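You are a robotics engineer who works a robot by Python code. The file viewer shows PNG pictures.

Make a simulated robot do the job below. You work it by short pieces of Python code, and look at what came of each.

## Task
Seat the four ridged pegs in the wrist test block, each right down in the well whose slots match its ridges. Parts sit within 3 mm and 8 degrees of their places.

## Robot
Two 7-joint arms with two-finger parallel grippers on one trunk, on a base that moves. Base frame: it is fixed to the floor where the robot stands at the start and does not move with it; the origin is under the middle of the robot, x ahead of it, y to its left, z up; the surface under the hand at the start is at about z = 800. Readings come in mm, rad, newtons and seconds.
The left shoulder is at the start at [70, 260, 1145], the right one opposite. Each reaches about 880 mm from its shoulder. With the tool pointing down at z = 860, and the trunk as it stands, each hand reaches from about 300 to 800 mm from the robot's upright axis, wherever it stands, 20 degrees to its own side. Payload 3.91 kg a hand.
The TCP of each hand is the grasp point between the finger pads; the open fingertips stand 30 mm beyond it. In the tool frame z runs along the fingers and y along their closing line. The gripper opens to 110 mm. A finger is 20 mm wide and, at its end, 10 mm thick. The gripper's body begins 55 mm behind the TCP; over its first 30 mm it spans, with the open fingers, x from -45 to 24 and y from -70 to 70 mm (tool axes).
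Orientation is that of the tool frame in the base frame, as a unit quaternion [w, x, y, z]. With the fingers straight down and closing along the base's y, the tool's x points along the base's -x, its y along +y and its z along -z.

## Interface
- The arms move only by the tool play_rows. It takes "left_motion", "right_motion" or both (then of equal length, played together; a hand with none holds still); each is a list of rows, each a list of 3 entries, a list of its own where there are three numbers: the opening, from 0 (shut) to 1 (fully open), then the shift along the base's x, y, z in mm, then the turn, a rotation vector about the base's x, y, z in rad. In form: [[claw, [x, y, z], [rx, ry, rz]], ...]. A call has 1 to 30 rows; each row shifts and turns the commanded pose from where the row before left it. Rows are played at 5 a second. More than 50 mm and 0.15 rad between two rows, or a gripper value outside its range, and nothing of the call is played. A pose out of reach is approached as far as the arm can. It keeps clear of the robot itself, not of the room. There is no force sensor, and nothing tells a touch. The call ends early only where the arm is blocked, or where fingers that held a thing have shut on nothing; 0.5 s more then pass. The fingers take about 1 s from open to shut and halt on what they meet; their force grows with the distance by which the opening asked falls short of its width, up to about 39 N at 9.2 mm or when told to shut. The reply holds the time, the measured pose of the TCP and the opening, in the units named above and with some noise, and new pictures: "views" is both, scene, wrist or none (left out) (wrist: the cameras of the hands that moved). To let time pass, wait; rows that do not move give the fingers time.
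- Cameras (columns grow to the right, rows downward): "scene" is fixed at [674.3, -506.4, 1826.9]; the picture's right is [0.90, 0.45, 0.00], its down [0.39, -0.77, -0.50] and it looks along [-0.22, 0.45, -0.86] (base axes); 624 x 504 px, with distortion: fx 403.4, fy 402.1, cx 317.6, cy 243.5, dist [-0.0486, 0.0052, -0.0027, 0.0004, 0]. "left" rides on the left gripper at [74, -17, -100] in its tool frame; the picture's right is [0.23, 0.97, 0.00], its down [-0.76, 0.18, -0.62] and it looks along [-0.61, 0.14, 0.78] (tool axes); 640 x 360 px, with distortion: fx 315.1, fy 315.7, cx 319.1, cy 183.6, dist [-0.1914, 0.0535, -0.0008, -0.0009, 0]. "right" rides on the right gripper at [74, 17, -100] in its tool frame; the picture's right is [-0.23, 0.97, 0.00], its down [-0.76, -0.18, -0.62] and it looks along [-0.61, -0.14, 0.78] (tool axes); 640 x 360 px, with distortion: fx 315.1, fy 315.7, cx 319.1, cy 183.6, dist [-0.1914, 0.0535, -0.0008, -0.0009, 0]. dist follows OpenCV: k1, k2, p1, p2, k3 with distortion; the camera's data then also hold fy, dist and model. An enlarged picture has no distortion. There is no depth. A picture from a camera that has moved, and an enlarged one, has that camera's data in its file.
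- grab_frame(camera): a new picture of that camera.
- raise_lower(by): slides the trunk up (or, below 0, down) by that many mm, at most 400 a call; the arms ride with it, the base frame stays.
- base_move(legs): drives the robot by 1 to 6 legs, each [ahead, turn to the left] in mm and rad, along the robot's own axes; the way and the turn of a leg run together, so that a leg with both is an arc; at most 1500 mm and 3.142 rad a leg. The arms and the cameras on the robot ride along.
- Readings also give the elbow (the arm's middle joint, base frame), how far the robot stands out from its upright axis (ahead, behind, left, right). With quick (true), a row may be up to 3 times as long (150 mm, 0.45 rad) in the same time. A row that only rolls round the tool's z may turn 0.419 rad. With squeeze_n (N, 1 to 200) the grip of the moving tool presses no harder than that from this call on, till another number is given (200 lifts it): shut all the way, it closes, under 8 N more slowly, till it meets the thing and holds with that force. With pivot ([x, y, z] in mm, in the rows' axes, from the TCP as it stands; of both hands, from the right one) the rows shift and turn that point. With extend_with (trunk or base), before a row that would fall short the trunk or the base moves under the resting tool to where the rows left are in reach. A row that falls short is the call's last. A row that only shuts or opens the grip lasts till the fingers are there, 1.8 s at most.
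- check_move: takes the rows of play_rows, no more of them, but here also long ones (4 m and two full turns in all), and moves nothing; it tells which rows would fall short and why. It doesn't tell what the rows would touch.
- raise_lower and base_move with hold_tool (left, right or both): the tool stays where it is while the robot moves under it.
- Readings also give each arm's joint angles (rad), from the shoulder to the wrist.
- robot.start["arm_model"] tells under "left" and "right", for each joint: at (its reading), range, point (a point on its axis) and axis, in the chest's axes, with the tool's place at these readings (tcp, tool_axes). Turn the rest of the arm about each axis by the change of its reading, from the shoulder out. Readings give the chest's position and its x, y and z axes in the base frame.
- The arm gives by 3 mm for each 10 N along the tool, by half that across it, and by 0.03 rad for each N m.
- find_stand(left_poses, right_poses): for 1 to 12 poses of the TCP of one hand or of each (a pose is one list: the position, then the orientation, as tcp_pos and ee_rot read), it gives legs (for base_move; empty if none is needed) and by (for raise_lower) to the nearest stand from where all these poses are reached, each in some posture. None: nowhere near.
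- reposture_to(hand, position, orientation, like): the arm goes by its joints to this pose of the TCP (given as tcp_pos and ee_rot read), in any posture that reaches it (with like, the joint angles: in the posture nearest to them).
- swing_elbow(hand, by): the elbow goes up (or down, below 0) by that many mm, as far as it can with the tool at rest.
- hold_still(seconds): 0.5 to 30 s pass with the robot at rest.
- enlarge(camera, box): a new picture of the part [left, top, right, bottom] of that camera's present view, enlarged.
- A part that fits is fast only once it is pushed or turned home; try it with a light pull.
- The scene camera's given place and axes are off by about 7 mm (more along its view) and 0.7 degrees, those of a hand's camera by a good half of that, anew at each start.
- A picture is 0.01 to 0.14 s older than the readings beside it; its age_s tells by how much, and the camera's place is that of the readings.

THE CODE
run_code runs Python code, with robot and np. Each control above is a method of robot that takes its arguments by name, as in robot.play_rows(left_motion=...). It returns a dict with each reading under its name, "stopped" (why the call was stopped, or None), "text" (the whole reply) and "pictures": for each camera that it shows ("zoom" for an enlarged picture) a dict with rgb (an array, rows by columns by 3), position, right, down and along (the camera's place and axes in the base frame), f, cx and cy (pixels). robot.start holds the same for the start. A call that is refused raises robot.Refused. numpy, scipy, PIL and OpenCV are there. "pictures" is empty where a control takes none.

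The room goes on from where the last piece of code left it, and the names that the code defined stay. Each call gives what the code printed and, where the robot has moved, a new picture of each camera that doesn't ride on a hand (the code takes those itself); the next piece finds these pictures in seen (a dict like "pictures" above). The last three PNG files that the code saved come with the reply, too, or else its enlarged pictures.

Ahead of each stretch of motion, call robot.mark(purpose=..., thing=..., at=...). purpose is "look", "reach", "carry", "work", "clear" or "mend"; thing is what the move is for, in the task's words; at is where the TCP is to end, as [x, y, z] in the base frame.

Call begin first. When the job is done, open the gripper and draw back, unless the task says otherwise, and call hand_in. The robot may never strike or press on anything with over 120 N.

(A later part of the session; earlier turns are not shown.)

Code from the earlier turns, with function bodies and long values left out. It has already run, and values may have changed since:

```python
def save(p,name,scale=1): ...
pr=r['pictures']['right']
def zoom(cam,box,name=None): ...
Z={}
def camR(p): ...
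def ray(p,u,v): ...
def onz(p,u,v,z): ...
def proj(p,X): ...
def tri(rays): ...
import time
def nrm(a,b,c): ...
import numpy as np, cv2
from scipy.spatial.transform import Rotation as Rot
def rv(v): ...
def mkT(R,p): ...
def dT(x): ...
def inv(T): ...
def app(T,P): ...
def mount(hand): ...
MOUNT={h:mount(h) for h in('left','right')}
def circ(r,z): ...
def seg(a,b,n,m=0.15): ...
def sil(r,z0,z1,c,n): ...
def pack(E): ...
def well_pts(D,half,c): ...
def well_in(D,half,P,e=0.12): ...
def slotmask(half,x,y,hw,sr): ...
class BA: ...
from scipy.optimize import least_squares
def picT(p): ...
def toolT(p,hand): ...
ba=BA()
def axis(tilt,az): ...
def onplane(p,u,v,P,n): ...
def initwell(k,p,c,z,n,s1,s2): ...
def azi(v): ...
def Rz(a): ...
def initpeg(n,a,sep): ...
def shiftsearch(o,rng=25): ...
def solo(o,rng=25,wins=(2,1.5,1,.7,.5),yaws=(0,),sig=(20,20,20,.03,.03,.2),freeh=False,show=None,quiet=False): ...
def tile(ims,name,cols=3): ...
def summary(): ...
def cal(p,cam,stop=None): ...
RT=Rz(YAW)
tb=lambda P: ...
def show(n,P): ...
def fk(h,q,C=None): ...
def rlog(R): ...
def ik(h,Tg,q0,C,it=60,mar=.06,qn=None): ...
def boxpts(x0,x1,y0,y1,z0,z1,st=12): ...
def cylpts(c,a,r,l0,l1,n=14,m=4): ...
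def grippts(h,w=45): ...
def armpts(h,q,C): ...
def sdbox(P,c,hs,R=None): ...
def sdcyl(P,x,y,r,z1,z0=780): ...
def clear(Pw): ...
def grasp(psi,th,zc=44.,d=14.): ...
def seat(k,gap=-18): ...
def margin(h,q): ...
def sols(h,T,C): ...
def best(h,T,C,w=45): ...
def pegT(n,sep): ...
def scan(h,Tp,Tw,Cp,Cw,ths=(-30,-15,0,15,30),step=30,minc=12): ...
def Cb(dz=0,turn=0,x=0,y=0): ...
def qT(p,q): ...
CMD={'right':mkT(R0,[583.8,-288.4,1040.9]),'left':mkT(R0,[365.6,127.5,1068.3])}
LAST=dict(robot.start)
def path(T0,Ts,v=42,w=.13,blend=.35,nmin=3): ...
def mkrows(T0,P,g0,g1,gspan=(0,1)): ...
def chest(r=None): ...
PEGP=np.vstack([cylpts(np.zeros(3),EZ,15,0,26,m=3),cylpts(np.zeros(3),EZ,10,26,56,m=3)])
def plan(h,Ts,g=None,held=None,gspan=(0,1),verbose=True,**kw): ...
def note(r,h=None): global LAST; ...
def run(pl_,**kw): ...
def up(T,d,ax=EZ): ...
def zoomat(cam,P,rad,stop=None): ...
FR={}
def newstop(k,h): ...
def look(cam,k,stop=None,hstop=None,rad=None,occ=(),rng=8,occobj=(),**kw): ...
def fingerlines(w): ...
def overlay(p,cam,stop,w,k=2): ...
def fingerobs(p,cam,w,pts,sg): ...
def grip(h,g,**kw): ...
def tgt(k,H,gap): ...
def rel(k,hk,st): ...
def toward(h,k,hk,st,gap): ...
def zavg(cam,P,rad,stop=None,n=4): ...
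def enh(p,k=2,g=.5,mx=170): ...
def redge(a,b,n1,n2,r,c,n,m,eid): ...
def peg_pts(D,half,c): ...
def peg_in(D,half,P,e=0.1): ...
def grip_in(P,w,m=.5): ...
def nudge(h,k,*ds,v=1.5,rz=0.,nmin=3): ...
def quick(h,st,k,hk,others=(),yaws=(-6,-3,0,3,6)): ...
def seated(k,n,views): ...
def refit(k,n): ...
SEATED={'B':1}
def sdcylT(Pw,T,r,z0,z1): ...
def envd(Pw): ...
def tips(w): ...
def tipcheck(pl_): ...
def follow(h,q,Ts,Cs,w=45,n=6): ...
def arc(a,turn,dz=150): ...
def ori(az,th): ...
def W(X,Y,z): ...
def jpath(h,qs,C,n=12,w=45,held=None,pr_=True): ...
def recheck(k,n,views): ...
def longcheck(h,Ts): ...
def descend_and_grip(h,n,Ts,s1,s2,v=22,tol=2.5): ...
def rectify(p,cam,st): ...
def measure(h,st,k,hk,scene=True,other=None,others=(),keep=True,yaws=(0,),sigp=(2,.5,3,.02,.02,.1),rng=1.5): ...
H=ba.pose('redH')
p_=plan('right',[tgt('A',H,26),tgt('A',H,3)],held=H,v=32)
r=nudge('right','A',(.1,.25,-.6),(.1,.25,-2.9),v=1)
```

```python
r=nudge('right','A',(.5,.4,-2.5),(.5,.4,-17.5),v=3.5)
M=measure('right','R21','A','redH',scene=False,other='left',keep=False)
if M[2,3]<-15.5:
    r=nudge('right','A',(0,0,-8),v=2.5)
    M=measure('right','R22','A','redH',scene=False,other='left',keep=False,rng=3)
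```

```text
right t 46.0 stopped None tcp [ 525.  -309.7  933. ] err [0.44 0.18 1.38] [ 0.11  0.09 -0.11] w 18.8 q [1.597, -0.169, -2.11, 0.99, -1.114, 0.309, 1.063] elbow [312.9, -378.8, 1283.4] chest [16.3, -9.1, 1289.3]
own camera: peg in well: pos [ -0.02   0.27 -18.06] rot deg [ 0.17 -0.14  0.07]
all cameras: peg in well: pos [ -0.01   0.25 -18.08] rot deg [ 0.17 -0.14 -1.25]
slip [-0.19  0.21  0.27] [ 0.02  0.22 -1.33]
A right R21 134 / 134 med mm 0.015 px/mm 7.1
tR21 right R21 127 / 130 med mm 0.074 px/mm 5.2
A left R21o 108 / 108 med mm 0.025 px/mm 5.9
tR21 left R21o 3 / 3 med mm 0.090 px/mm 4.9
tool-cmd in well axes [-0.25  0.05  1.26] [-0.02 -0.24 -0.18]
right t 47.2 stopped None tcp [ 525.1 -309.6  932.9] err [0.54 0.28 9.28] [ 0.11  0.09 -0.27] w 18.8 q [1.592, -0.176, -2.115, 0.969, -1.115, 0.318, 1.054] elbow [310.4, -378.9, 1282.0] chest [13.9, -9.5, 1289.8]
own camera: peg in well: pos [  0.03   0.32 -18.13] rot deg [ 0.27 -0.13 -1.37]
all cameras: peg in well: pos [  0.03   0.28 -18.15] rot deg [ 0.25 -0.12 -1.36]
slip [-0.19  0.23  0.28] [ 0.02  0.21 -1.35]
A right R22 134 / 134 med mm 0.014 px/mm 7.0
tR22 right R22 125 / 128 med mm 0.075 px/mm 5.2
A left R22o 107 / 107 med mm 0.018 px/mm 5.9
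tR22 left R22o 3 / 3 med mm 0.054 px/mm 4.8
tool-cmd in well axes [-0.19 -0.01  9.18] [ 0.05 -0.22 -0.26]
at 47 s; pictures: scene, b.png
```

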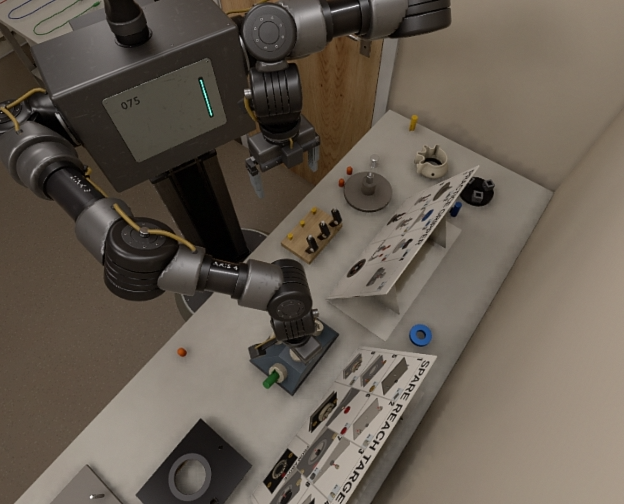

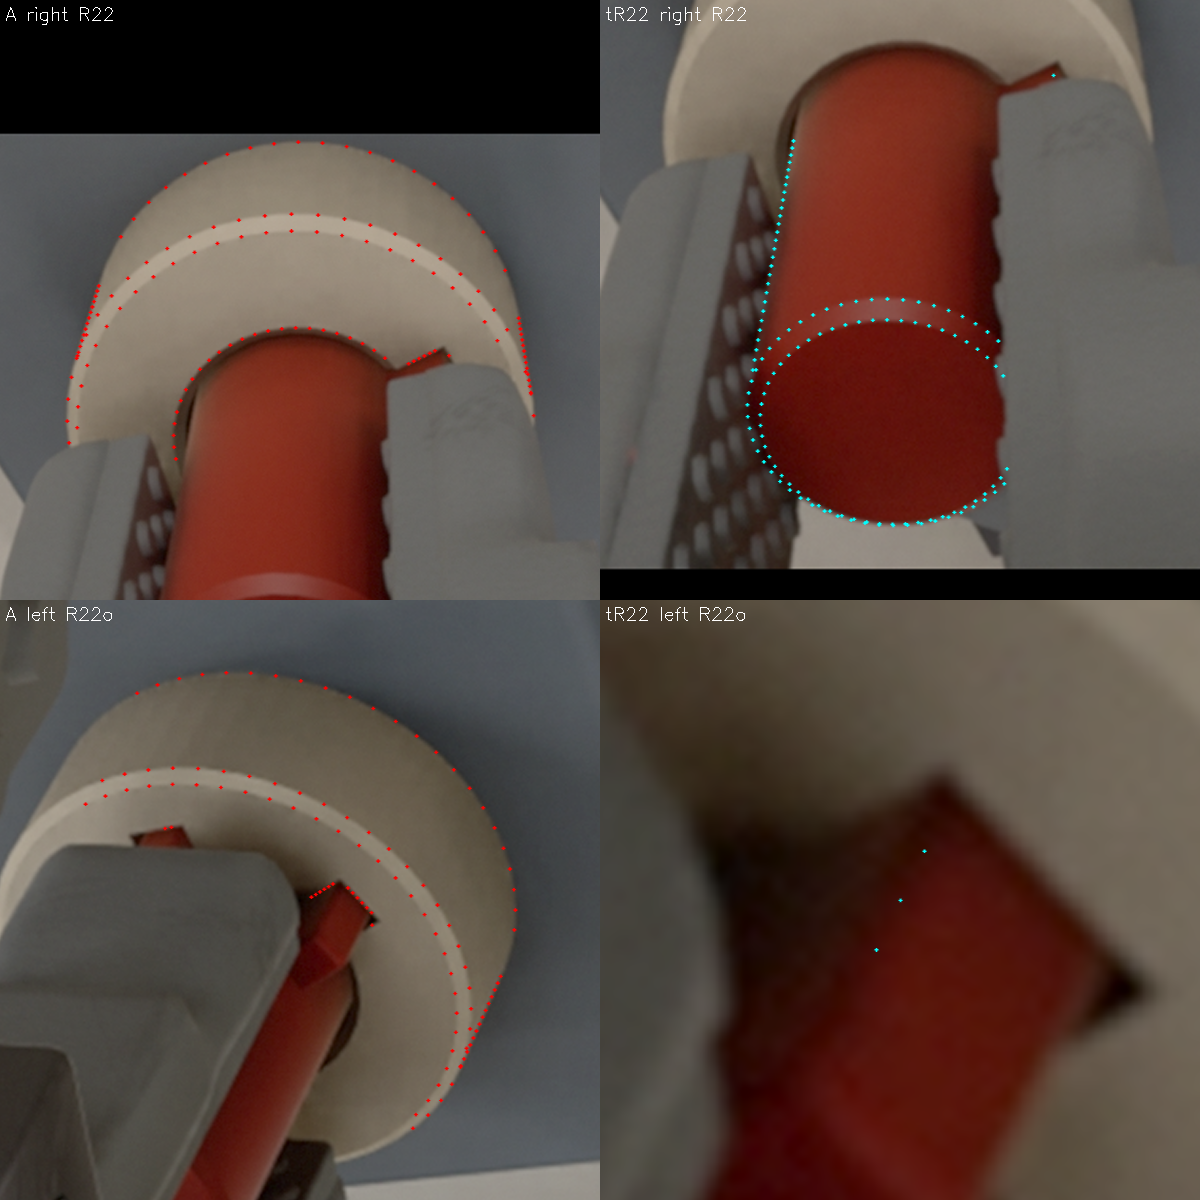

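```python
r=run(plan('right',[up(CMD['right'],11.2)],v=2.5,verbose=False),squeeze_n=2)
M=measure('right','R23','A','redH',scene=False,keep=False,rng=3)
```

```text
right t 48.9 stopped None tcp [ 524.4 -310.5  934.6] err [-0.16 -0.62 -0.22] [ 0.04  0.18 -0.27] w 19.5 q [1.609, -0.169, -2.126, 1.005, -1.098, 0.319, 1.082] elbow [307.7, -377.6, 1287.2] chest [16.8, -10.3, 1288.9]
own camera: peg in well: pos [  0.31   0.93 -14.95] rot deg [ 0.2   0.11 -1.69]
all cameras: peg in well: pos [  0.3    0.91 -14.98] rot deg [ 0.19  0.13 -1.91]
slip [-0.37  0.45  1.97] [-0.05  0.41 -1.98]
A right R23 121 / 121 med mm 0.013 px/mm 7.2
tR23 right R23 131 / 134 med mm 0.077 px/mm 5.2
tool-cmd in well axes [ 0.32  0.4  -0.54] [ 0.06 -0.17 -0.18]
at 49 s; pictures: scene, b.png
```

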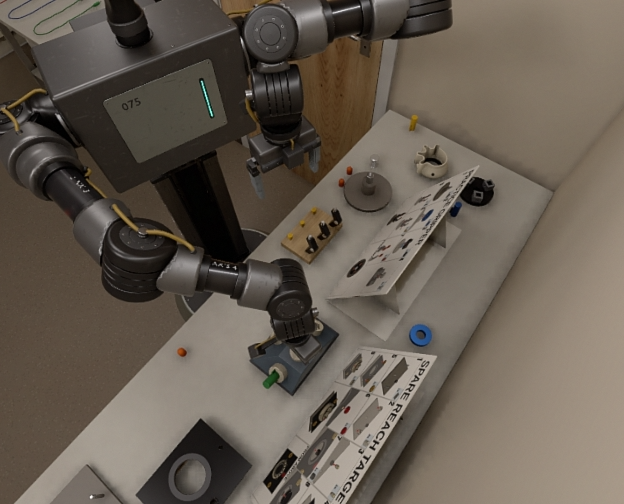

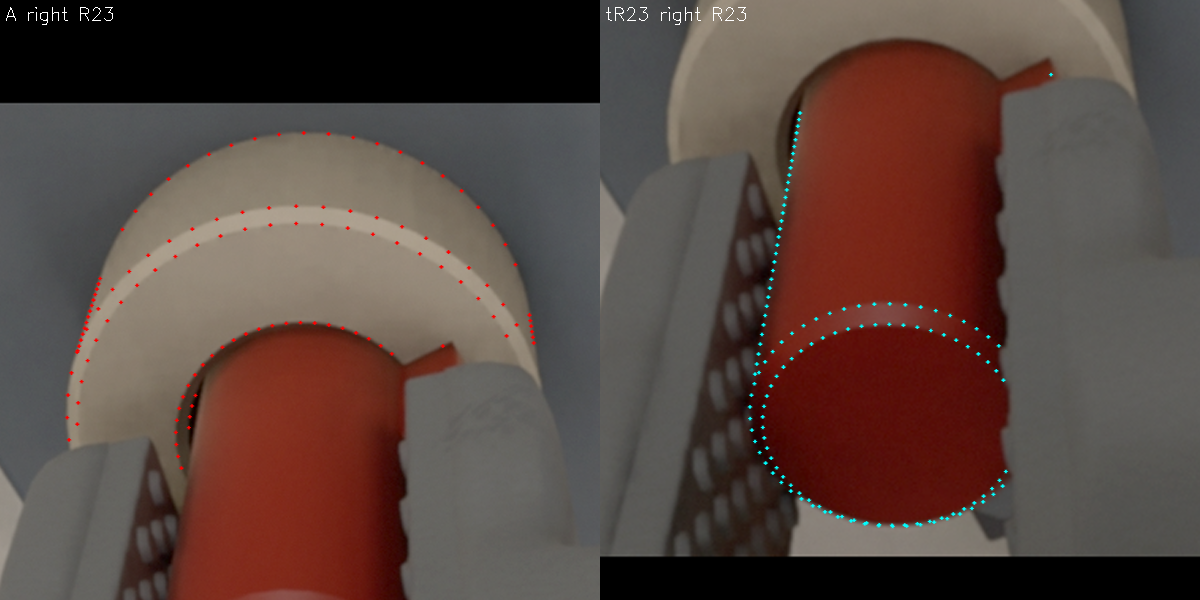

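```python
r=nudge('right','A',(-.1,-.2,-4.5),v=2.5)
Tpark=mkT(ori(258,0),[430,-480,1040])
M=inv(Tpark@MOUNT['right']@dT(ba.x['cam_right'])); print(ba.px(dict(pic=pr),app(M,[ba.pose(k)[:3,3] for k in 'ABCD'])))
robot.mark(purpose='clear',thing='red ridged peg',at=Tpark[:3,3].tolist())
grip('right',.45,squeeze_n=200); SEATED['A']=1
p_=plan('right',[up(CMD['right'],70),Tpark],g=1.0,gspan=(.2,1),v=38); tipcheck(p_)
```

```text
right t 50.0 stopped None tcp [ 524.5 -309.2  931.5] err [-0.26  0.59  1.18] [ 0.14  0.25 -0.27] w 19.6 q [1.602, -0.175, -2.131, 0.991, -1.096, 0.323, 1.075] elbow [307.5, -378.5, 1281.6] chest [16.6, -10.3, 1288.9]
[[302.37 238.  ]
 [298.58 166.06]
 [367.9  208.35]
 [330.94 256.39]]
right t 50.8 stopped None tcp [ 524.1 -310.7  928.5] err [-0.66 -0.91 -1.82] [ 0.14  0.25 -0.27] w 49.8 q [1.599, -0.173, -2.131, 0.993, -1.094, 0.319, 1.075] elbow [307.9, -377.3, 1284.4] chest [17.0, -10.6, 1288.8]
10 rows; clear: 12pegA 30pegA 60pegA 73pegA 90pegA 113pegA 138pegB 151pegB 161pegB 166pegB q [ 1.87  0.32 -2.12  1.46 -1.15  0.33  0.81]
every row is in reach
tips 11pegA 11pegA 36pegA 50pegA 70pegA 97pegA 114pegB 129pegB 141pegB 146pegB
at 51 s; pictures: scene
```

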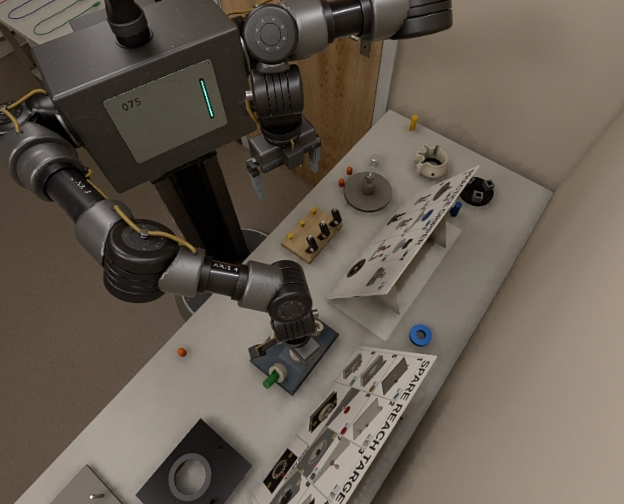

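```python
Tpark=mkT(ori(258,-10),[440,-460,1040])
M=inv(Tpark@MOUNT['right']@dT(ba.x['cam_right'])); print(ba.px(dict(pic=pr),app(M,[ba.pose(k)[:3,3] for k in 'ABCD'])))
p_=plan('right',[up(CMD['right'],70),Tpark],g=1.0,gspan=(.2,1),v=38); tipcheck(p_)
robot.mark(purpose='clear',thing='red ridged peg',at=Tpark[:3,3].tolist())
r=run(p_); p=newstop('R24','right'); save(p,'a.png',2); ba.sig['st_R24'][:]=[1.5,1.5,1.5,.004,.004,.004]
ba.newobj('redS','peg',seat('A'),hk='red',sig=(2,2,4,.05,.05,.05))
new=[look('right','C','R24',quiet=True),look('right','B','R24',quiet=True,occobj=[('greenS',None)]),look('right','A','R24',quiet=True,occobj=[('redS',None)])]; ba.solve(it=3); ba.report(new)
recheck('A','redS',[('scene',None),('right','R24')])
```

```text
[[296.37 189.16]
 [290.14 113.83]
 [363.42 156.7 ]
 [325.58 206.22]]
9 rows; clear: 12pegA 32pegA 63pegA 77pegA 96pegA 122pegA 145pegB 155pegB 159pegB q [ 1.83  0.36 -2.05  1.43 -1.09  0.42  0.79]
every row is in reach
tips 11pegA 13pegA 39pegA 54pegA 76pegA 104pegA 121pegB 131pegB 135pegB
right t 53.0 stopped None tcp [ 438.8 -459.4 1039.6] err [-1.2  0.6 -0.4] [-0.33  0.44 -0.02] w 109.8 q [1.834, 0.353, -2.07, 1.428, -1.079, 0.428, 0.791] elbow [198.2, -540.3, 1370.1] chest [16.9, -10.1, 1288.9]
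    cam [-0.54  0.2  -0.6 ] [-0.23  0.37  0.13]
    read [-1.2  0.6 -0.4] [-0.33  0.44 -0.02]
    fk [-1.24  1.41 -1.87] [-0.15  0.39  0.15]
C right R24 269 / 276 med mm 0.020 px/mm 5.4
B right R24 203 / 210 med mm 0.020 px/mm 5.3
A right R24 199 / 211 med mm 0.033 px/mm 5.5
redS in A [  0.6   -0.28 -18.14] [ 0.08 -0.2   0.99]
redS scene None 195 / 195 med mm 0.037 px/mm 6.2
redS right R24 201 / 202 med mm 0.069 px/mm 4.4
off at foot 0.68, at middle 0.61 mm; angle 1.01
at 53 s; pictures: scene, a.png, b.png
```

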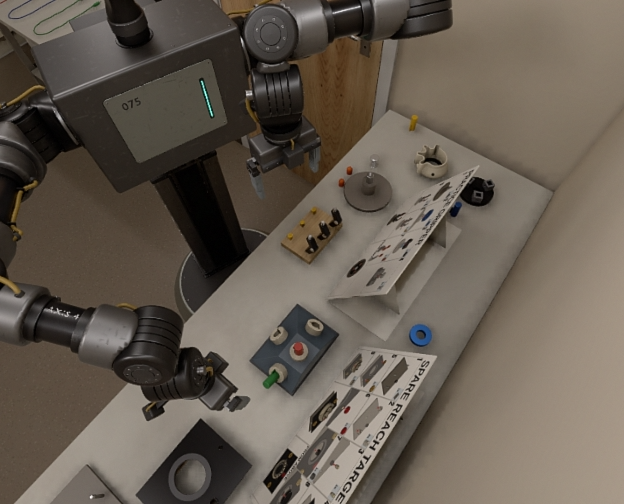

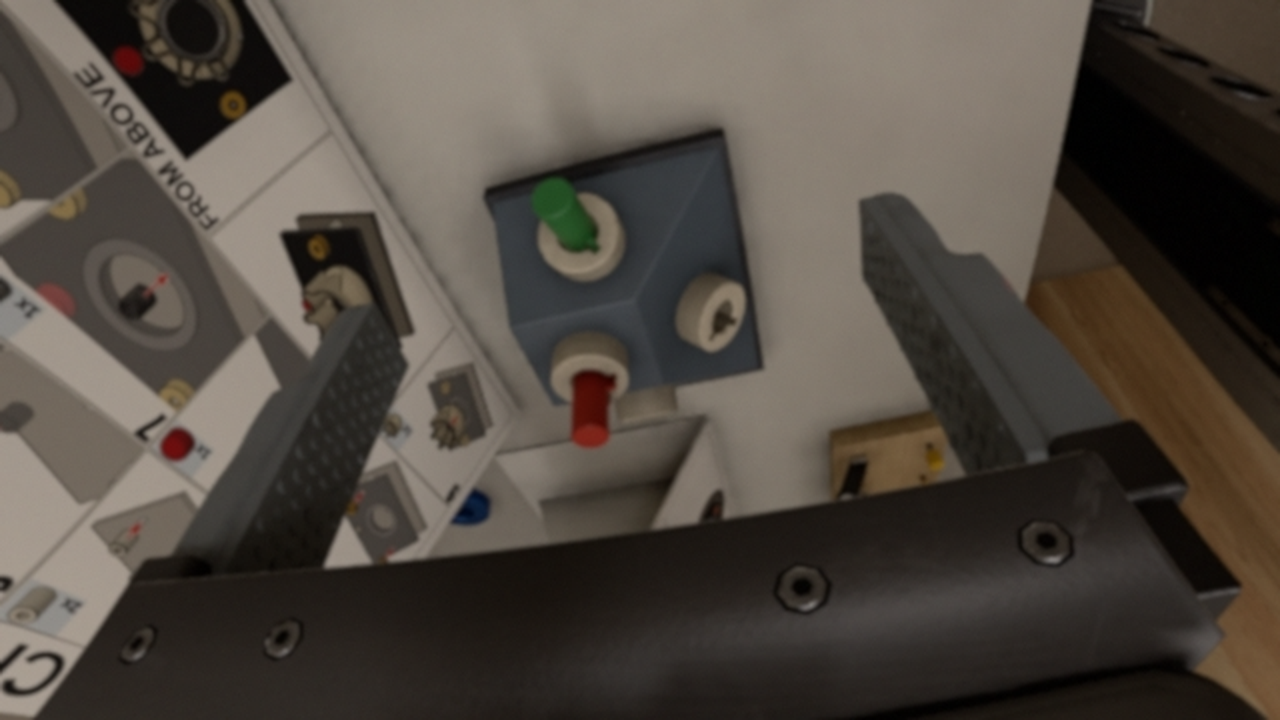

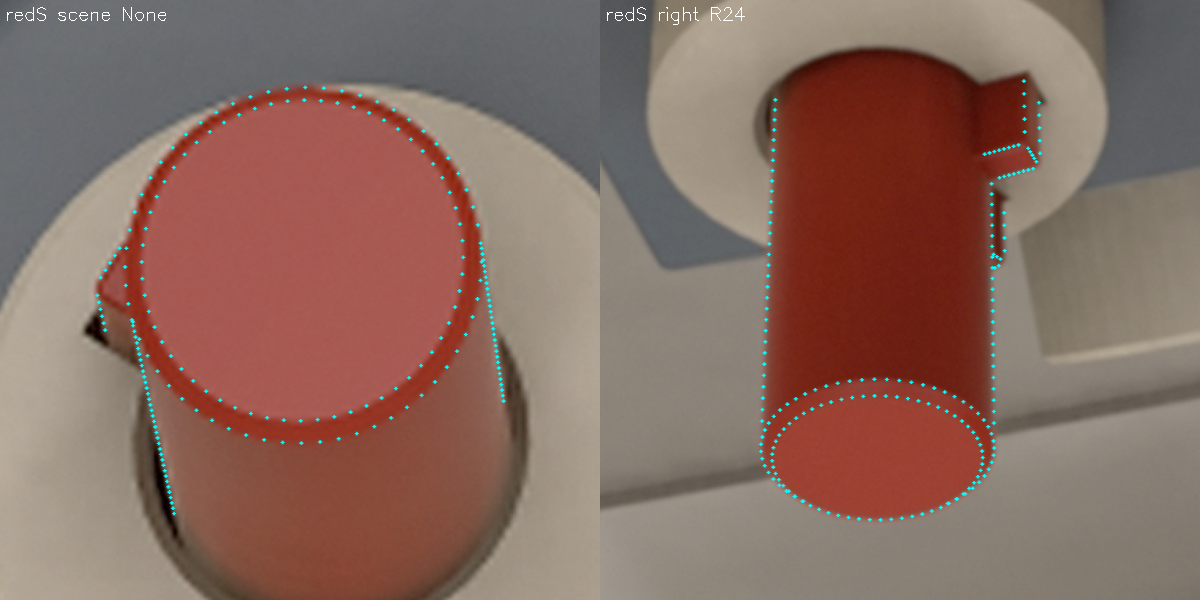

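```python
envd1=envd
def envd(Pw):
    d=envd1(Pw); P=Pw@RT
    d['handle']=sdbox(P,[65,695,1022],[78,34,18]); d['frame']=sdbox(P,[220,730,1000],[55,18,1100]); d['blockb']=sdbox(P,[538,-190,805],[82,102,8])
    return d
C1=chest(); print(tb(C1[:3,3]))
for th in (35,40,45,50):
    for psi in (175,185,195,205,215):
        G=grasp(psi,th,44.5,18); Tp=ba.pose('yellow')@G; out=[]
        for T,s,w in((Tp,[1.5,2.2,-2.2,1.9,0,-.4,-1.5],45),(seat('D',15)@G,[1.54,0,-2.1,1.18,-1.15,.34,1.7],20),(seat('D')@G,[1.54,0,-2.1,1.18,-1.15,.34,1.7],40)):
            q=ik('left',T,s,C1,mar=.03)
            out.append('%3.0f %-6s'%clear(app(T,grippts('left',w)))+('ik' if q is None else '%3.0f %-6s m%.2f'%(clear(armpts('left',q,C1))+(margin('left',q).min(),))))
        print(th,psi,' | '.join(out))
```

```text
[  18.5    -6.74 1288.9 ]
35 175   8 wall   28 frame  m0.06 |  16 s1     81 s1     m0.45 |  31 wellD  70 s1     m0.48
35 185  15 wall   39 handle m0.06 |   7 s1     66 s1     m0.43 |  25 s1     54 s1     m0.47
35 195  23 wall   51 handle m0.07 |  -3 s1     50 s1     m0.41 |  14 s1     39 s1     m0.44
35 205  33 wall   56 frame  m0.08 |  -3 s1     34 s1     m0.39 |   7 s1     24 s1     m0.42
35 215  42 wall   53 frame  m0.09 |  -2 s1     17 s1     m0.37 |   2 s1      9 s1     m0.40
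40 175  10 wall    9 handle m0.03 |  23 s1     84 s1     m0.39 |  29 wellD  75 s1     m0.43
40 185  17 wall   23 handle m0.03 |  14 s1     67 s1     m0.37 |  29 wellD  59 s1     m0.40
40 195  26 wall   40 handle m0.03 |   4 s1     50 s1     m0.35 |  25 s1     41 s1     m0.38
40 205  37 wall   56 handle m0.03 |  -2 s1     33 s1     m0.33 |  16 s1     22 s1     m0.35
40 215  43 wall   67 wall   m0.03 |  -2 s1     12 s1     m0.30 |   9 s1      5 s1     m0.32
45 175  11 wall   16 handle m0.03 |  29 s1     88 s1     m0.33 |  28 wellD  84 s1     m0.36
45 185  19 wall   30 handle m0.04 |  20 s1     69 s1     m0.31 |  28 wellD  66 s1     m0.34
45 195  30 wall   40 handle m0.06 |  12 s1     50 s1     m0.29 |  28 wellD  47 s1     m0.31
45 205  39 wall   55 handle m0.08 |   3 s1     32 s1     m0.26 |  27 s1     26 s1     m0.28
45 215  43 table  74 handle m0.08 |  -2 s1     15 s1     m0.23 |  20 s1      5 s1     m0.25
50 175  12 wall   10 handle m0.04 |  36 s1     94 s1     m0.28 |  26 wellD  94 s1     m0.31
50 185  21 wall   20 handle m0.05 |  27 s1     75 s1     m0.26 |  26 wellD  76 s1     m0.28
50 195  33 wall   39 handle m0.03 |  18 s1     54 s1     m0.23 |  26 wellD  58 s1     m0.25
50 205  40 wall  ik |  11 s1     33 s1     m0.20 |  26 wellD  37 s1     m0.21
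50 215  41 table ik |   6 s1     14 s1     m0.16 |  26 wellD  18 s1     m0.19
at 53 s; pictures: none, as the robot has not moved
```

```python
from scipy.interpolate import CubicSpline
from scipy.sparse import lil_matrix
F0=cal(Z['far0'],'scene'); L1p=cal(FR['L1'],'left','L1'); L3p=cal(FR['L3'],'left','L3'); S1=cal(Z['sheet1'],'scene')
X,e=tri([ray(F0,232/1.5,284/1.5),ray(L1p,886/2,194/2)]); show('knob',X); KN=tb(X)
X,e=tri([ray(S1,724/1.5,58/1.5),ray(L3p,1215/2,467/2)]); show('sheet top L',X); print(e)
show('sheet low R',onz(L3p,623/2,169/2,801)); show('sheet low L',onz(L3p,1087/2,138/2,801))
X,e=tri([ray(F0,708/1.5,388/1.5),ray(L3p,1204/2,262/2)]); show('cube',X); print(e)
envd2=envd
def envd(Pw):
    d=envd2(Pw); d['knob']=sdcyl(Pw@RT,KN[0],KN[1],22,KN[2]+3); return d
def optpath(h,qs,C,w=50,held=None,N=14,want=55,j3=-2.05,ends=(25,25)):
    qs=np.array(qs); Q0=np.stack([np.interp(np.linspace(0,1,N+2),np.linspace(0,1,len(qs)),qs[:,j]) for j in range(7)],1)
    GP=np.vstack([grippts(h,w)[::3],tips(w)[::9]]+([app(held,PEGP)[::2]] if held is not None else []))
    wants=np.minimum(want,np.minimum(ends[0]+12*np.arange(1,N+1),ends[1]+12*np.arange(N,0,-1))); cache={}
    def one(q):
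        k=q.tobytes()
        if k not in cache:
            T=fk(h,q,C)[0]; d=envd(np.vstack([app(T,GP),armpts(h,q,C)[:336:3]])); cache[k]=(T,np.array([v.min() for v in d.values()]))
        return cache[k]
    def f(x):
        Q=np.vstack([Q0[0],x.reshape(N,7),Q0[-1]]); TD=[one(q) for q in Q]; F=np.array([np.r_[q*.8,T[:3,3]/130,T[:3,2]*1.6,T[:3,0]*.5] for q,(T,_) in zip(Q,TD)]); out=[]
        for i in range(1,N+1):
            out.append(np.r_[(F[i]-F[i-1])*(1 if i==1 else .707),(F[i+1]-F[i])*(1 if i==N else .707),1.5*(F[i+1]-2*F[i]+F[i-1]),np.maximum(0,wants[i-1]-TD[i][1])/25,np.maximum(0,min(.18,.07*i)-margin(h,Q[i]))*6,(Q[i,2]-j3)*.3*min(1,i/4)])
        return np.concatenate(out)
    x0=Q0[1:-1].ravel(); m=len(f(x0))//N; S=lil_matrix((m*N,7*N),dtype=int)
    for i in range(N): S[i*m:(i+1)*m,max(0,i-1)*7:min(N,i+2)*7]=1
    s=least_squares(f,x0,jac_sparsity=S,max_nfev=25); Q=np.vstack([Q0[0],s.x.reshape(N,7),Q0[-1]])
    for q in Q:
        T=fk(h,q,C)[0]; print(q,tb(T[:3,3]).round(0),'z',tb(T[:3,2]),'camaz %.0f'%azi(T[:3,0]),'%.0f %s'%clear(np.vstack([app(T,GP),armpts(h,q,C)])))
    return Q
def qposes(h,Q,C,T0,T1,n=40):
    sp=CubicSpline(np.linspace(0,1,len(Q)),Q); ts=np.linspace(0,1,n+1); Ts=[fk(h,q,C)[0] for q in sp(ts)]; out=[]
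    e=lambda A,B:np.r_[A[:3,3]-B[:3,3],rlog(A[:3,:3]@B[:3,:3].T)]; e0,e1=e(T0,Ts[0]),e(T1,Ts[-1])
    for t,T in zip(ts[1:],Ts[1:]): d=e0*(1-t)+e1*t; out.append(mkT(Rot.from_matrix(rv(d[3:])@T[:3,:3]).as_matrix(),T[:3,3]+d[:3]))
    return out
CMD['left']=ba.tool('L3'); CMD['left'][:3,:3]=Rot.from_matrix(CMD['left'][:3,:3]).as_matrix()
Gy=grasp(188,48,44.5,18); Ty=ba.pose('yellow')@Gy; Ty0=up(Ty,-70,Ty[:3,2])
qL=np.array(LAST['left_joint angles']); qy=ik('left',Ty0,[1.3,2.2,-2.1,1.9,0,-.4,-1.5],C1); print(qy)
qm=ik('left',mkT(ori(290,25),W(450,250,1090)),(qL+qy)/2,C1); print(qm)
t0=time.time(); Q=optpath('left',[qL,qm,qy],C1,w=70); print(time.time()-t0)
p_=plan('left',qposes('left',Q,C1,CMD['left'],Ty0),g=.45,v=47,w=.146); tipcheck(p_)
```

```text
knob [440.36 355.7  839.51] table [365.53 432.23 839.51]
sheet top L [ 733.71  249.14 1063.54] table [ 673.69  382.79 1063.54]
[np.float64(0.1676061129982812), np.float64(0.16760611299822725)]
sheet low R [ 507.67 -135.11  801.  ] table [524.03 -37.13 801.  ]
sheet low L [587.75 279.84 801.  ] table [524.56 385.47 801.  ]
cube [806.04 490.18 754.85] table [699.36 633.15 754.85]
[np.float64(6.311489882287875), np.float64(6.311489882287581)]
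[ 1.62  2.51 -2.49  1.96  0.15 -0.27 -1.78]
None
Traceback (most recent call last):
  File "code61", line 41, in <module>
    t0=time.time(); Q=optpath('left',[qL,qm,qy],C1,w=70); print(time.time()-t0)
                      ~~~~~~~^^^^^^^^^^^^^^^^^^^^^^^^^^^
  File "code61", line 13, in optpath
    qs=np.array(qs); Q0=np.stack([np.interp(np.linspace(0,1,N+2),np.linspace(0,1,len(qs)),qs[:,j]) for j in range(7)],1)
ValueError: setting an array element with a sequence. The requested array has an inhomogeneous shape after 1 dimensions. The detected shape was (3,) + inhomogeneous part.
at 53 s; pictures: none, as the robot has not moved
```

```python
def manifold(h,T,q,C,n=14,st=.25):
    out=[]
    for sgn in(1,-1):
        qq=q.copy(); prev=None; L=[]
        for i in range(n):
            Tt,P,A=fk(h,qq,C); J=np.vstack([np.cross(A,Tt[:3,3]-P).T/300,A.T]); v=np.linalg.svd(J)[2][-1]
            v=v*(sgn*np.sign(v[0]) if prev is None else np.sign(v@prev)); prev=v
            qq=ik(h,T,qq+st*v,C,mar=-.6)
            if qq is None: break
            L.append(qq)
        out=L[::-1]+[q] if sgn==1 else out+L
    for qq in out: print(qq,'m %.2f'%margin(h,qq).min(),'elbow',tb(fk(h,qq,C)[1][3]).round(0),'%.0f %s'%clear(armpts(h,qq,C)))
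Ty0=up(up(Ty,-25,Ty[:3,2]),45)
for T in (Ty0,Ty): print('--'); manifold('left',T,ik('left',T,qy,C1),C1)
```

```text
--
[ 3.13  2.71 -0.98  1.75 -2.06 -0.88 -2.3 ] m -0.60 elbow [212. 392. 956.] 0 handle
[ 3.13  2.72 -0.99  1.76 -2.05 -0.88 -2.3 ] m -0.59 elbow [211. 392. 955.] 0 handle
[ 3.03  2.77 -1.1   1.79 -1.88 -0.8  -2.31] m -0.42 elbow [176. 385. 950.] 4 handle
[ 2.92  2.82 -1.21  1.81 -1.72 -0.72 -2.29] m -0.25 elbow [138. 383. 950.] 7 handle
[ 2.8   2.85 -1.33  1.84 -1.55 -0.65 -2.27] m -0.29 elbow [100. 386. 957.] 15 handle
[ 2.68  2.87 -1.45  1.86 -1.39 -0.58 -2.23] m -0.31 elbow [ 63. 392. 971.] 23 handle
[ 2.56  2.87 -1.57  1.88 -1.23 -0.51 -2.18] m -0.31 elbow [ 29. 403. 991.] 29 handle
[ 2.43  2.86 -1.69  1.89 -1.07 -0.46 -2.13] m -0.30 elbow [  -0.  417. 1017.] 37 handle
[ 2.31  2.84 -1.81  1.91 -0.91 -0.41 -2.08] m -0.27 elbow [ -24.  434. 1047.] 43 handle
[ 2.18  2.8  -1.93  1.92 -0.75 -0.37 -2.02] m -0.23 elbow [ -40.  453. 1081.] 49 handle
[ 2.06  2.75 -2.04  1.93 -0.58 -0.34 -1.96] m -0.18 elbow [ -48.  474. 1118.] 51 handle
[ 1.94  2.68 -2.14  1.94 -0.41 -0.32 -1.89] m -0.12 elbow [ -48.  495. 1156.] 53 handle
[ 1.82  2.61 -2.24  1.94 -0.24 -0.3  -1.83] m -0.04 elbow [ -40.  516. 1193.] 54 handle
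[ 1.71  2.53 -2.33  1.94 -0.07 -0.3  -1.76] m 0.04 elbow [ -24.  536. 1228.] 52 handle
[ 1.59  2.43 -2.42  1.94  0.1  -0.3  -1.69] m 0.13 elbow [   1.  553. 1260.] 49 handle
[ 1.48  2.33 -2.49  1.94  0.27 -0.31 -1.63] m 0.07 elbow [  32.  568. 1287.] 45 handle
[ 1.36  2.23 -2.56  1.93  0.44 -0.32 -1.56] m 0.00 elbow [  68.  580. 1308.] 42 handle
[ 1.25  2.12 -2.62  1.93  0.61 -0.35 -1.5 ] m -0.05 elbow [ 108.  588. 1322.] 37 handle
[ 1.12  2.01 -2.66  1.92  0.77 -0.38 -1.44] m -0.09 elbow [ 150.  592. 1330.] 32 handle
[ 0.97  1.91 -2.66  1.91  0.93 -0.42 -1.38] m -0.10 elbow [ 189.  592. 1330.] 28 handle
[ 0.8   1.82 -2.63  1.89  1.06 -0.45 -1.34] m -0.06 elbow [ 223.  590. 1325.] 26 handle
[ 0.61  1.76 -2.54  1.88  1.16 -0.49 -1.31] m 0.03 elbow [ 247.  586. 1318.] 26 handle
[ 0.42  1.72 -2.41  1.88  1.22 -0.51 -1.28] m 0.16 elbow [ 263.  583. 1312.] 24 handle
[ 0.22  1.7  -2.26  1.87  1.27 -0.53 -1.27] m 0.20 elbow [ 274.  580. 1308.] 23 handle
[ 0.03  1.68 -2.11  1.87  1.31 -0.54 -1.26] m 0.16 elbow [ 282.  578. 1303.] 22 handle
[-0.16  1.67 -1.95  1.86  1.34 -0.55 -1.25] m 0.13 elbow [ 288.  576. 1300.] 22 handle
[-0.35  1.67 -1.79  1.86  1.36 -0.56 -1.24] m 0.10 elbow [ 294.  575. 1297.] 22 handle
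[-0.53  1.66 -1.62  1.86  1.39 -0.57 -1.24] m 0.08 elbow [ 298.  573. 1294.] 21 handle
[-0.72  1.67 -1.46  1.86  1.41 -0.58 -1.23] m 0.06 elbow [ 303.  571. 1290.] 21 handle
--
[ 3.36  2.67 -0.73  1.49 -1.99 -1.2  -2.79] m -0.52 elbow [279. 378. 963.] 47 handle
[ 3.29  2.74 -0.85  1.53 -1.84 -1.08 -2.79] m -0.37 elbow [254. 365. 950.] 45 handle
[ 3.2   2.8  -0.99  1.57 -1.7  -0.97 -2.76] m -0.24 elbow [223. 357. 940.] 43 handle
[ 3.1   2.85 -1.12  1.6  -1.57 -0.87 -2.72] m -0.28 elbow [188. 353. 935.] 44 handle
[ 2.99  2.89 -1.26  1.63 -1.44 -0.77 -2.66] m -0.32 elbow [152. 354. 936.] 40 handle
[ 2.87  2.91 -1.39  1.65 -1.32 -0.67 -2.6 ] m -0.34 elbow [115. 360. 942.] 34 handle
[ 2.76  2.91 -1.53  1.67 -1.19 -0.59 -2.52] m -0.35 elbow [ 81. 370. 954.] 31 handle
[ 2.64  2.9  -1.67  1.69 -1.05 -0.51 -2.45] m -0.34 elbow [ 49. 384. 971.] 21 handle
[ 2.52  2.88 -1.8   1.71 -0.91 -0.45 -2.37] m -0.32 elbow [ 22. 402. 994.] 15 handle
[ 2.4   2.84 -1.93  1.73 -0.77 -0.39 -2.28] m -0.28 elbow [   1.  422. 1020.] 15 handle
[ 2.29  2.79 -2.05  1.74 -0.62 -0.34 -2.2 ] m -0.23 elbow [ -14.  445. 1050.] 16 handle
[ 2.18  2.73 -2.17  1.75 -0.47 -0.31 -2.11] m -0.16 elbow [ -21.  469. 1082.] 18 handle
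[ 2.07  2.66 -2.28  1.76 -0.32 -0.28 -2.02] m -0.09 elbow [ -21.  493. 1115.] 20 handle
[ 1.97  2.57 -2.39  1.76 -0.16 -0.26 -1.93] m -0.00 elbow [ -12.  516. 1147.] 24 handle
[ 1.88  2.48 -2.5   1.77 -0.01 -0.26 -1.84] m 0.07 elbow [   4.  538. 1178.] 28 handle
[ 1.79  2.37 -2.6   1.76  0.15 -0.26 -1.75] m -0.04 elbow [  27.  557. 1206.] 30 handle
[ 1.7   2.27 -2.7   1.76  0.31 -0.28 -1.65] m -0.14 elbow [  57.  573. 1230.] 31 handle
[ 1.62  2.15 -2.8   1.75  0.47 -0.31 -1.56] m -0.23 elbow [  92.  584. 1249.] 28 handle
[ 1.55  2.04 -2.9   1.74  0.62 -0.34 -1.47] m -0.33 elbow [ 130.  592. 1262.] 22 handle
[ 1.48  1.92 -3.    1.73  0.77 -0.39 -1.38] m -0.44 elbow [ 171.  594. 1269.] 14 handle
[ 1.44  1.8  -3.12  1.71  0.91 -0.45 -1.3 ] m -0.55 elbow [ 211.  592. 1269.] 6 handle
[ 1.43  1.76 -3.17  1.71  0.96 -0.47 -1.27] m -0.60 elbow [ 223.  591. 1268.] 6 handle
[ 1.43  1.76 -3.17  1.71  0.96 -0.47 -1.27] m -0.60 elbow [ 223.  591. 1268.] 6 handle
[ 1.43  1.76 -3.17  1.71  0.96 -0.47 -1.27] m -0.60 elbow [ 223.  591. 1268.] 6 handle
[ 1.43  1.76 -3.17  1.71  0.96 -0.47 -1.27] m -0.60 elbow [ 223.  591. 1268.] 6 handle
[ 1.43  1.76 -3.17  1.71  0.96 -0.47 -1.27] m -0.60 elbow [ 223.  591. 1268.] 6 handle
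[ 1.43  1.76 -3.17  1.71  0.96 -0.47 -1.27] m -0.60 elbow [ 223.  591. 1268.] 6 handle
[ 1.43  1.76 -3.17  1.71  0.96 -0.47 -1.27] m -0.60 elbow [ 223.  591. 1268.] 6 handle
[ 1.43  1.76 -3.17  1.71  0.96 -0.47 -1.27] m -0.60 elbow [ 223.  591. 1268.] 6 handle
at 53 s; pictures: none, as the robot has not moved
```

```python
def bestm(h,T,s,C,minc=20):
    q=ik(h,T,s,C,mar=-.3)
    if q is None: return None,'none'
    L=[q]
    for sgn in(1,-1):
        qq=q.copy(); prev=None
        for i in range(8):
            Tt,P,A=fk(h,qq,C); J=np.vstack([np.cross(A,Tt[:3,3]-P).T/300,A.T]); v=np.linalg.svd(J)[2][-1]
            v=v*(sgn if prev is None else np.sign(v@prev)); prev=v; qq=ik(h,T,qq+.12*v,C,mar=-.3)
            if qq is None: break
            L.append(qq)
    q=max(L,key=lambda q:min(.3,margin(h,q).min())-.02*abs(q[2]+2.05)); return q,'%s m %.2f arm %.0f %s'%((q,margin(h,q).min())+clear(armpts(h,q,C)))
sY=[1.6,2.35,-2.35,1.9,0,-.3,-1.7]; sD=[1.54,0,-2.1,1.18,-1.15,.34,1.7]; sB=[1.42,1.17,-2.1,1.09,-.6,.6,.69]; sC=[1.44,-.09,-2.07,1.77,-1.08,-.84,1.37]
Gb=grasp(90-108.7,-23,44.5,16)
for dz in(0,-50,-90):
    C2=up(C1,dz); print('dz',dz)
    for n,T,s in(('Y0',Ty0,sY),('Y',Ty,sY),('D',seat('D',10)@Gy,sD),('Dup',up(seat('D')@Gy,60),sD),('blue',ba.pose('blue')@Gb,sB),('blueup',up(ba.pose('blue')@Gb,90),sB),('C',seat('C')@Gb,sC),('C30',seat('C',30)@Gb,sC)): print('  ',n,bestm('left',T,s,C2)[1])
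```

```text
dz 0
   Y0 [ 1.56  2.41 -2.44  1.94  0.14 -0.3  -1.68] m 0.13 arm 48 handle
   Y [ 1.89  2.49 -2.49  1.77 -0.03 -0.26 -1.85] m 0.08 arm 28 handle
   D [ 1.64  0.03 -2.18  1.31 -1.12  0.33  1.73] m 0.34 arm 64 s1
   Dup [ 1.74 -0.02 -2.22  1.32 -1.1   0.44  1.78] m 0.34 arm 91 s1
   blue [ 1.35  1.18 -2.06  1.06 -0.68  0.59  0.61] m 0.50 arm 51 s1
   blueup [ 1.6   1.28 -2.01  1.19 -0.99  0.51  0.53] m 0.48 arm 79 s1
   C [ 1.44 -0.1  -2.07  1.75 -1.13 -0.83  1.42] m 0.31 arm 138 stand
   C30 [ 1.58 -0.23 -2.13  1.88 -1.23 -0.75  1.73] m 0.18 arm 171 stand
dz -50
   Y0 [ 1.23  2.31 -2.35  2.03  0.33 -0.31 -1.52] m 0.21 arm 41 handle
   Y [ 1.66  2.41 -2.42  1.88  0.05 -0.3  -1.7 ] m 0.15 arm 28 handle
   D [ 1.76  0.03 -2.2   1.4  -1.11  0.41  1.79] m 0.36 arm 63 s1
   Dup [ 1.83 -0.   -2.18  1.37 -1.15  0.49  1.78] m 0.31 arm 91 s1
   blue [ 1.52  1.24 -2.09  1.15 -0.82  0.55  0.58] m 0.48 arm 53 s1
   blueup [ 1.76  1.31 -2.03  1.22 -1.14  0.49  0.51] m 0.33 arm 79 s1
   C [ 1.58 -0.12 -2.06  1.85 -1.2  -0.73  1.56] m 0.26 arm 141 stand
   C30 [ 1.72 -0.23 -2.08  1.97 -1.26 -0.64  1.82] m 0.17 arm 173 stand
dz -90
   Y0 [ 0.89  2.25 -2.27  2.09  0.54 -0.32 -1.41] m 0.30 arm 36 handle
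   Y [ 1.43  2.34 -2.35  1.96  0.16 -0.31 -1.57] m 0.22 arm 27 handle
   D [ 1.84  0.05 -2.17  1.43 -1.15  0.46  1.79] m 0.31 arm 63 s1
   Dup [ 1.93 -0.01 -2.21  1.41 -1.12  0.58  1.81] m 0.35 arm 91 s1
   blue [ 1.6   1.28 -2.01  1.19 -0.99  0.51  0.53] m 0.48 arm 54 s1
   blueup [ 2.    1.3  -2.21  1.25 -1.19  0.53  0.53] m 0.27 arm 79 s1
   C [ 1.7  -0.13 -2.04  1.92 -1.22 -0.64  1.64] m 0.25 arm 143 stand
   C30 [ 1.84 -0.23 -2.04  2.03 -1.25 -0.55  1.85] m 0.17 arm 174 stand
at 53 s; pictures: none, as the robot has not moved
```

```python
qy=bestm('left',Ty0,sY,C1)[0]; qm=(qL+qy)/2; qm[3]=2.35
t0=time.time(); Q=optpath('left',[qL,qm,qy],C1,w=70,j3=-2.1); print(time.time()-t0)
TsY=qposes('left',Q,C1,CMD['left'],Ty0)
p_=plan('left',TsY,g=.45,v=47,w=.146); tipcheck(p_)
r=longcheck('left',TsY[1::2]+[Ty])
```

```text
[ 2.1   0.38 -1.44  2.29 -1.47  0.58 -2.74] [ 405.   -8. 1218.] z [-0. -0. -1.] camaz 149 268 stand
[ 2.09  0.55 -1.57  2.33 -1.38  0.52 -2.65] [ 433.   31. 1190.] z [-0.04 -0.04 -1.  ] camaz 162 238 stand
[ 2.08  0.72 -1.7   2.35 -1.33  0.45 -2.57] [ 458.   73. 1162.] z [-0.08 -0.09 -0.99] camaz 176 210 stand
[ 2.07  0.88 -1.81  2.34 -1.29  0.38 -2.5 ] [ 478.  115. 1134.] z [-0.09 -0.14 -0.99] camaz -170 172 s1b
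[ 2.04  1.04 -1.88  2.34 -1.28  0.3  -2.43] [ 491.  160. 1107.] z [-0.07 -0.19 -0.98] camaz -156 137 s1b
[ 2.01  1.21 -1.92  2.34 -1.29  0.21 -2.36] [ 497.  206. 1080.] z [-0.03 -0.23 -0.97] camaz -142 108 s1b
[ 1.97  1.39 -1.93  2.34 -1.29  0.11 -2.29] [ 497.  252. 1055.] z [ 0.04 -0.26 -0.97] camaz -127 86 s1b
[ 1.92  1.57 -1.93  2.33 -1.27  0.01 -2.22] [ 492.  297. 1032.] z [ 0.12 -0.27 -0.96] camaz -113 75 s1b
[ 1.87  1.75 -1.92  2.32 -1.22 -0.09 -2.16] [ 482.  342. 1011.] z [ 0.22 -0.26 -0.94] camaz -98 65 frame
[ 1.8   1.91 -1.92  2.3  -1.12 -0.18 -2.1 ] [469. 386. 994.] z [ 0.31 -0.23 -0.92] camaz -82 53 frame
[ 1.73  2.06 -1.95  2.27 -0.98 -0.25 -2.05] [454. 430. 978.] z [ 0.4  -0.18 -0.9 ] camaz -66 53 frame
[ 1.67  2.18 -2.    2.22 -0.79 -0.3  -1.99] [436. 472. 963.] z [ 0.48 -0.1  -0.87] camaz -50 63 wall
[ 1.61  2.28 -2.08  2.17 -0.57 -0.32 -1.93] [418. 515. 950.] z [ 0.55 -0.02 -0.84] camaz -35 59 beige
[ 1.58  2.34 -2.19  2.11 -0.34 -0.33 -1.86] [398. 556. 938.] z [ 0.6   0.08 -0.79] camaz -19 58 beige
[ 1.56  2.39 -2.31  2.03 -0.1  -0.32 -1.78] [376. 597. 927.] z [ 0.65  0.19 -0.74] camaz -3 65 beige
[ 1.56  2.41 -2.44  1.94  0.14 -0.3  -1.68] [353. 638. 918.] z [ 0.68  0.3  -0.67] camaz 13 32 wall
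4.802072048187256
30 rows; clear: 270s1 258s1 244s1 228s1 202s1 178s1 156s1 138s1 122s1 109s1 97s1b 86s1b 78s1b 74s1b 70frame 63frame 59frame 56frame 53frame 53frame 62wall 65wall 70wall 77wall 81beige 80beige 66wall 47wall 36wall 31wall q [ 1.76  2.57 -2.29  1.94 -0.15 -0.3  -1.79]
every row is in reach
tips 262s1 248s1b 230s1b 214s1b 190s1b 167s1b 146s1b 126s1b 109s1b 93s1b 81s1b 71s1b 66s1b 65s1b 69s1b 61disc 54disc 53disc 56disc 65disc 67beige 60beige 56beige 59beige 56beige 57beige 66beige 57wall 44wall 39wall
every row is in reach
at 53 s; pictures: scene
```

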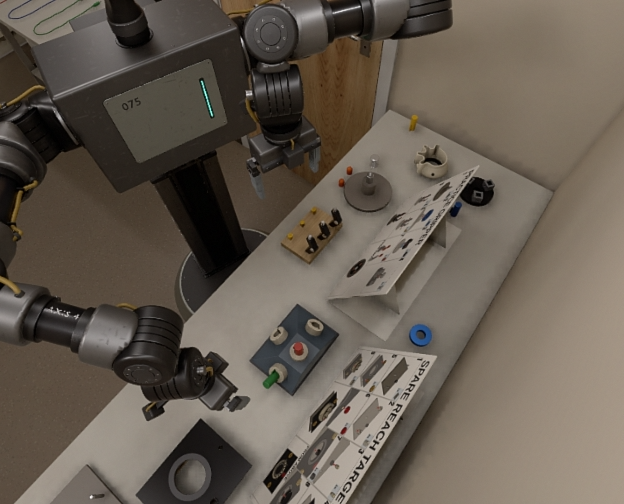

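```python
robot.mark(purpose='reach',thing='yellow ridged peg',at=Ty[:3,3].tolist())
r=run(p_); p=newstop('L4','left'); save(p,'a.png',2); ba.sig['st_L4'][:]=[1.5,1.5,1.5,.004,.004,.004]
o=look('left','yellow','L4',rad=34,rng=10); ba.solve(it=3); ba.desc('yellow'); print(ba.x['cam_left'],ba.x['st_L4']); ba.show([o],'b.png',1,600)
print(clear(armpts('left',np.array(LAST['left_joint angles']),chest())))
```

```text
left t 59.6 stopped None tcp [467.4 560.6 915.9] err [ 0.46  0.84 -1.94] [-0.27  0.15  0.12] w 51.1 q [1.761, 2.56, -2.297, 1.929, -0.15, -0.29, -1.787] elbow [69.4, 521.9, 1214.1] chest [16.7, -10.2, 1289.2]
    cam [-0.39  0.28 -3.73] [-0.21  0.06 -0.02]
    read [ 0.46  0.84 -1.94] [-0.27  0.15  0.12]
    fk [ 0.04  1.05 -3.16] [-0.37  0.15  0.07]
yellow left L4 276 / 277 med mm 0.048 px/mm 4.6
yellow p [498.58 566.42 800.56] z [0.0002, -0.0026, 1.0] tilt 0.15 az -84.98 x [-0.997, -0.079, 0.0] xaz -175.49 sep 140.0 sd [0.07 0.04 0.27 0.06 0.06 0.19]
yellow p [498.25 566.5  799.62] z [0.0, -0.0, 1.0] tilt 0.00 az -84.96 x [-0.997, -0.079, 0.0] xaz -175.45 sep 140.0 sd [0.76 0.78 0.46 0.01 0.01 0.13]
[ 0.43  0.34 -2.74 -0.   -0.   -0.  ] [-0.74 -0.38  0.34 -0.   -0.   -0.  ]
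(np.float64(51.276601596782875), 'handle')
at 60 s; pictures: scene, a.png, b.png
```

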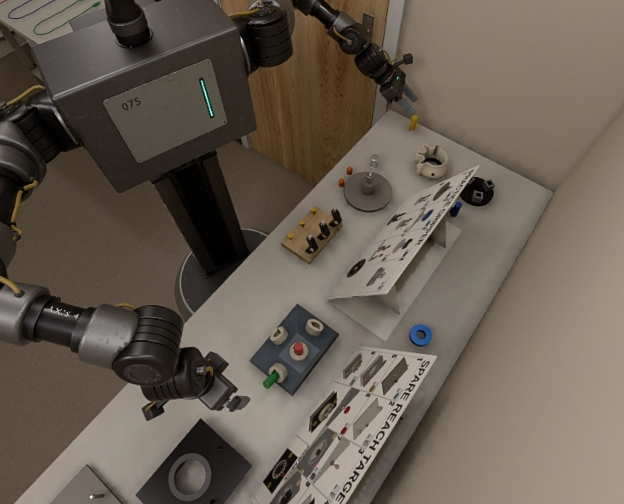

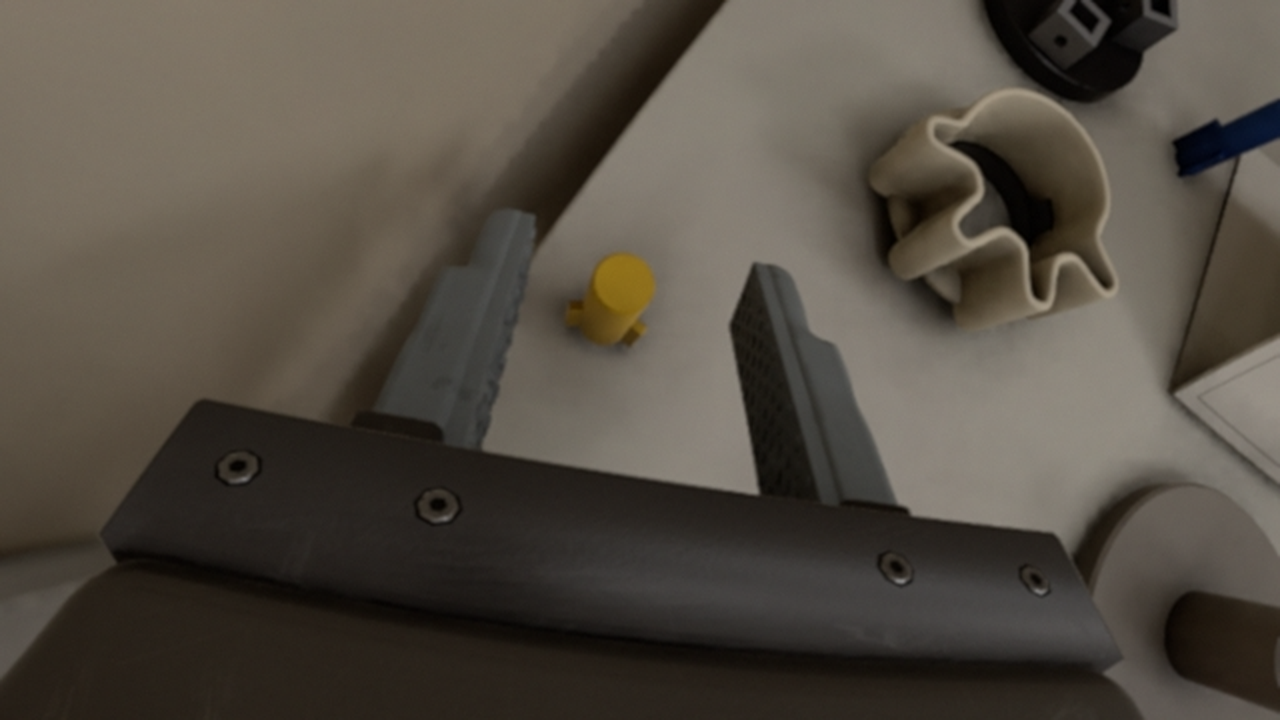

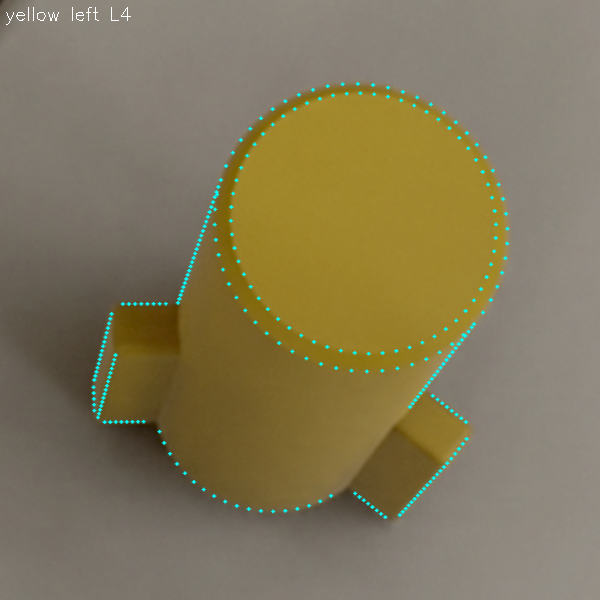

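```python
ob2=look('left','blue','L4',rad=34,rng=8); ba.solve(it=2); tile([ob2['soloimg']],'c.png')
Ty=up(ba.pose('yellow')@Gy,1.0)
p_=plan('left',[up(up(Ty,-8,Ty[:3,2]),22),Ty],v=20); tipcheck(p_)
r=run(p_); p=newstop('L5','left'); save(p,'a.png',2); ba.sig['st_L5'][:]=[1.5,1.5,1.5,.004,.004,.004]
o=look('left','yellow','L5',rad=32,rng=6); Tt=inv(ba.tool('L5'))@o['soloT']; print('grasp point in tool',app(Tt,[0,0,44.5]),'finger corner height',app(inv(Tt),[-10,0,30]))
tile([o['soloimg'],zoomat('scene',Ty[:3,3]+[-60,0,60],140)['rgb'][:500,60:560]],'b.png')
```

```text
blue left L4 184 / 184 med mm 0.069 px/mm 3.9
blue p [735.64 283.64 799.52] z [0.0036, -0.0046, 1.0] tilt 0.34 az -51.86 x [-0.333, 0.943, 0.006] xaz 109.46 sep 105.0 sd [0.68 0.35 0.47 0.22 0.37 0.31]
6 rows; clear: 30wall 29wall 26wall 25wall 24wall 24wall q [ 1.93  2.53 -2.44  1.77 -0.09 -0.26 -1.89]
every row is in reach
tips 38wall 37wall 34wall 33wall 32table 28table
left t 61.1 stopped None tcp [485.6 563.6 856.1] err [ 0.4  -0.04 -1.04] [-0.33  0.14  0.  ] w 51.1 q [1.89, 2.482, -2.489, 1.759, -0.028, -0.253, -1.84] elbow [104.9, 524.7, 1175.4] chest [16.7, -10.3, 1288.6]
    cam [ 0.48  0.22 -2.38] [-0.15  0.14 -0.01]
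    read [ 0.4  -0.04 -1.04] [-0.33  0.14  0.  ]
    fk [ 0.66  0.38 -2.29] [-0.31  0.15 -0.04]
yellow left L5 279 / 279 med mm 0.043 px/mm 4.7
yellow p [498.1  567.25 799.97] z [0.001, -0.0013, 1.0] tilt 0.09 az -51.90 x [-0.997, -0.079, 0.001] xaz -175.48 sep 140.0 sd [0.05 0.04 0.17 0.05 0.06 0.18]
grasp point in tool [ 0.11 -0.7  17.7 ] finger corner height [-2.42  0.44 28.76]
at 61 s; pictures: scene, c.png, a.png, b.png
```

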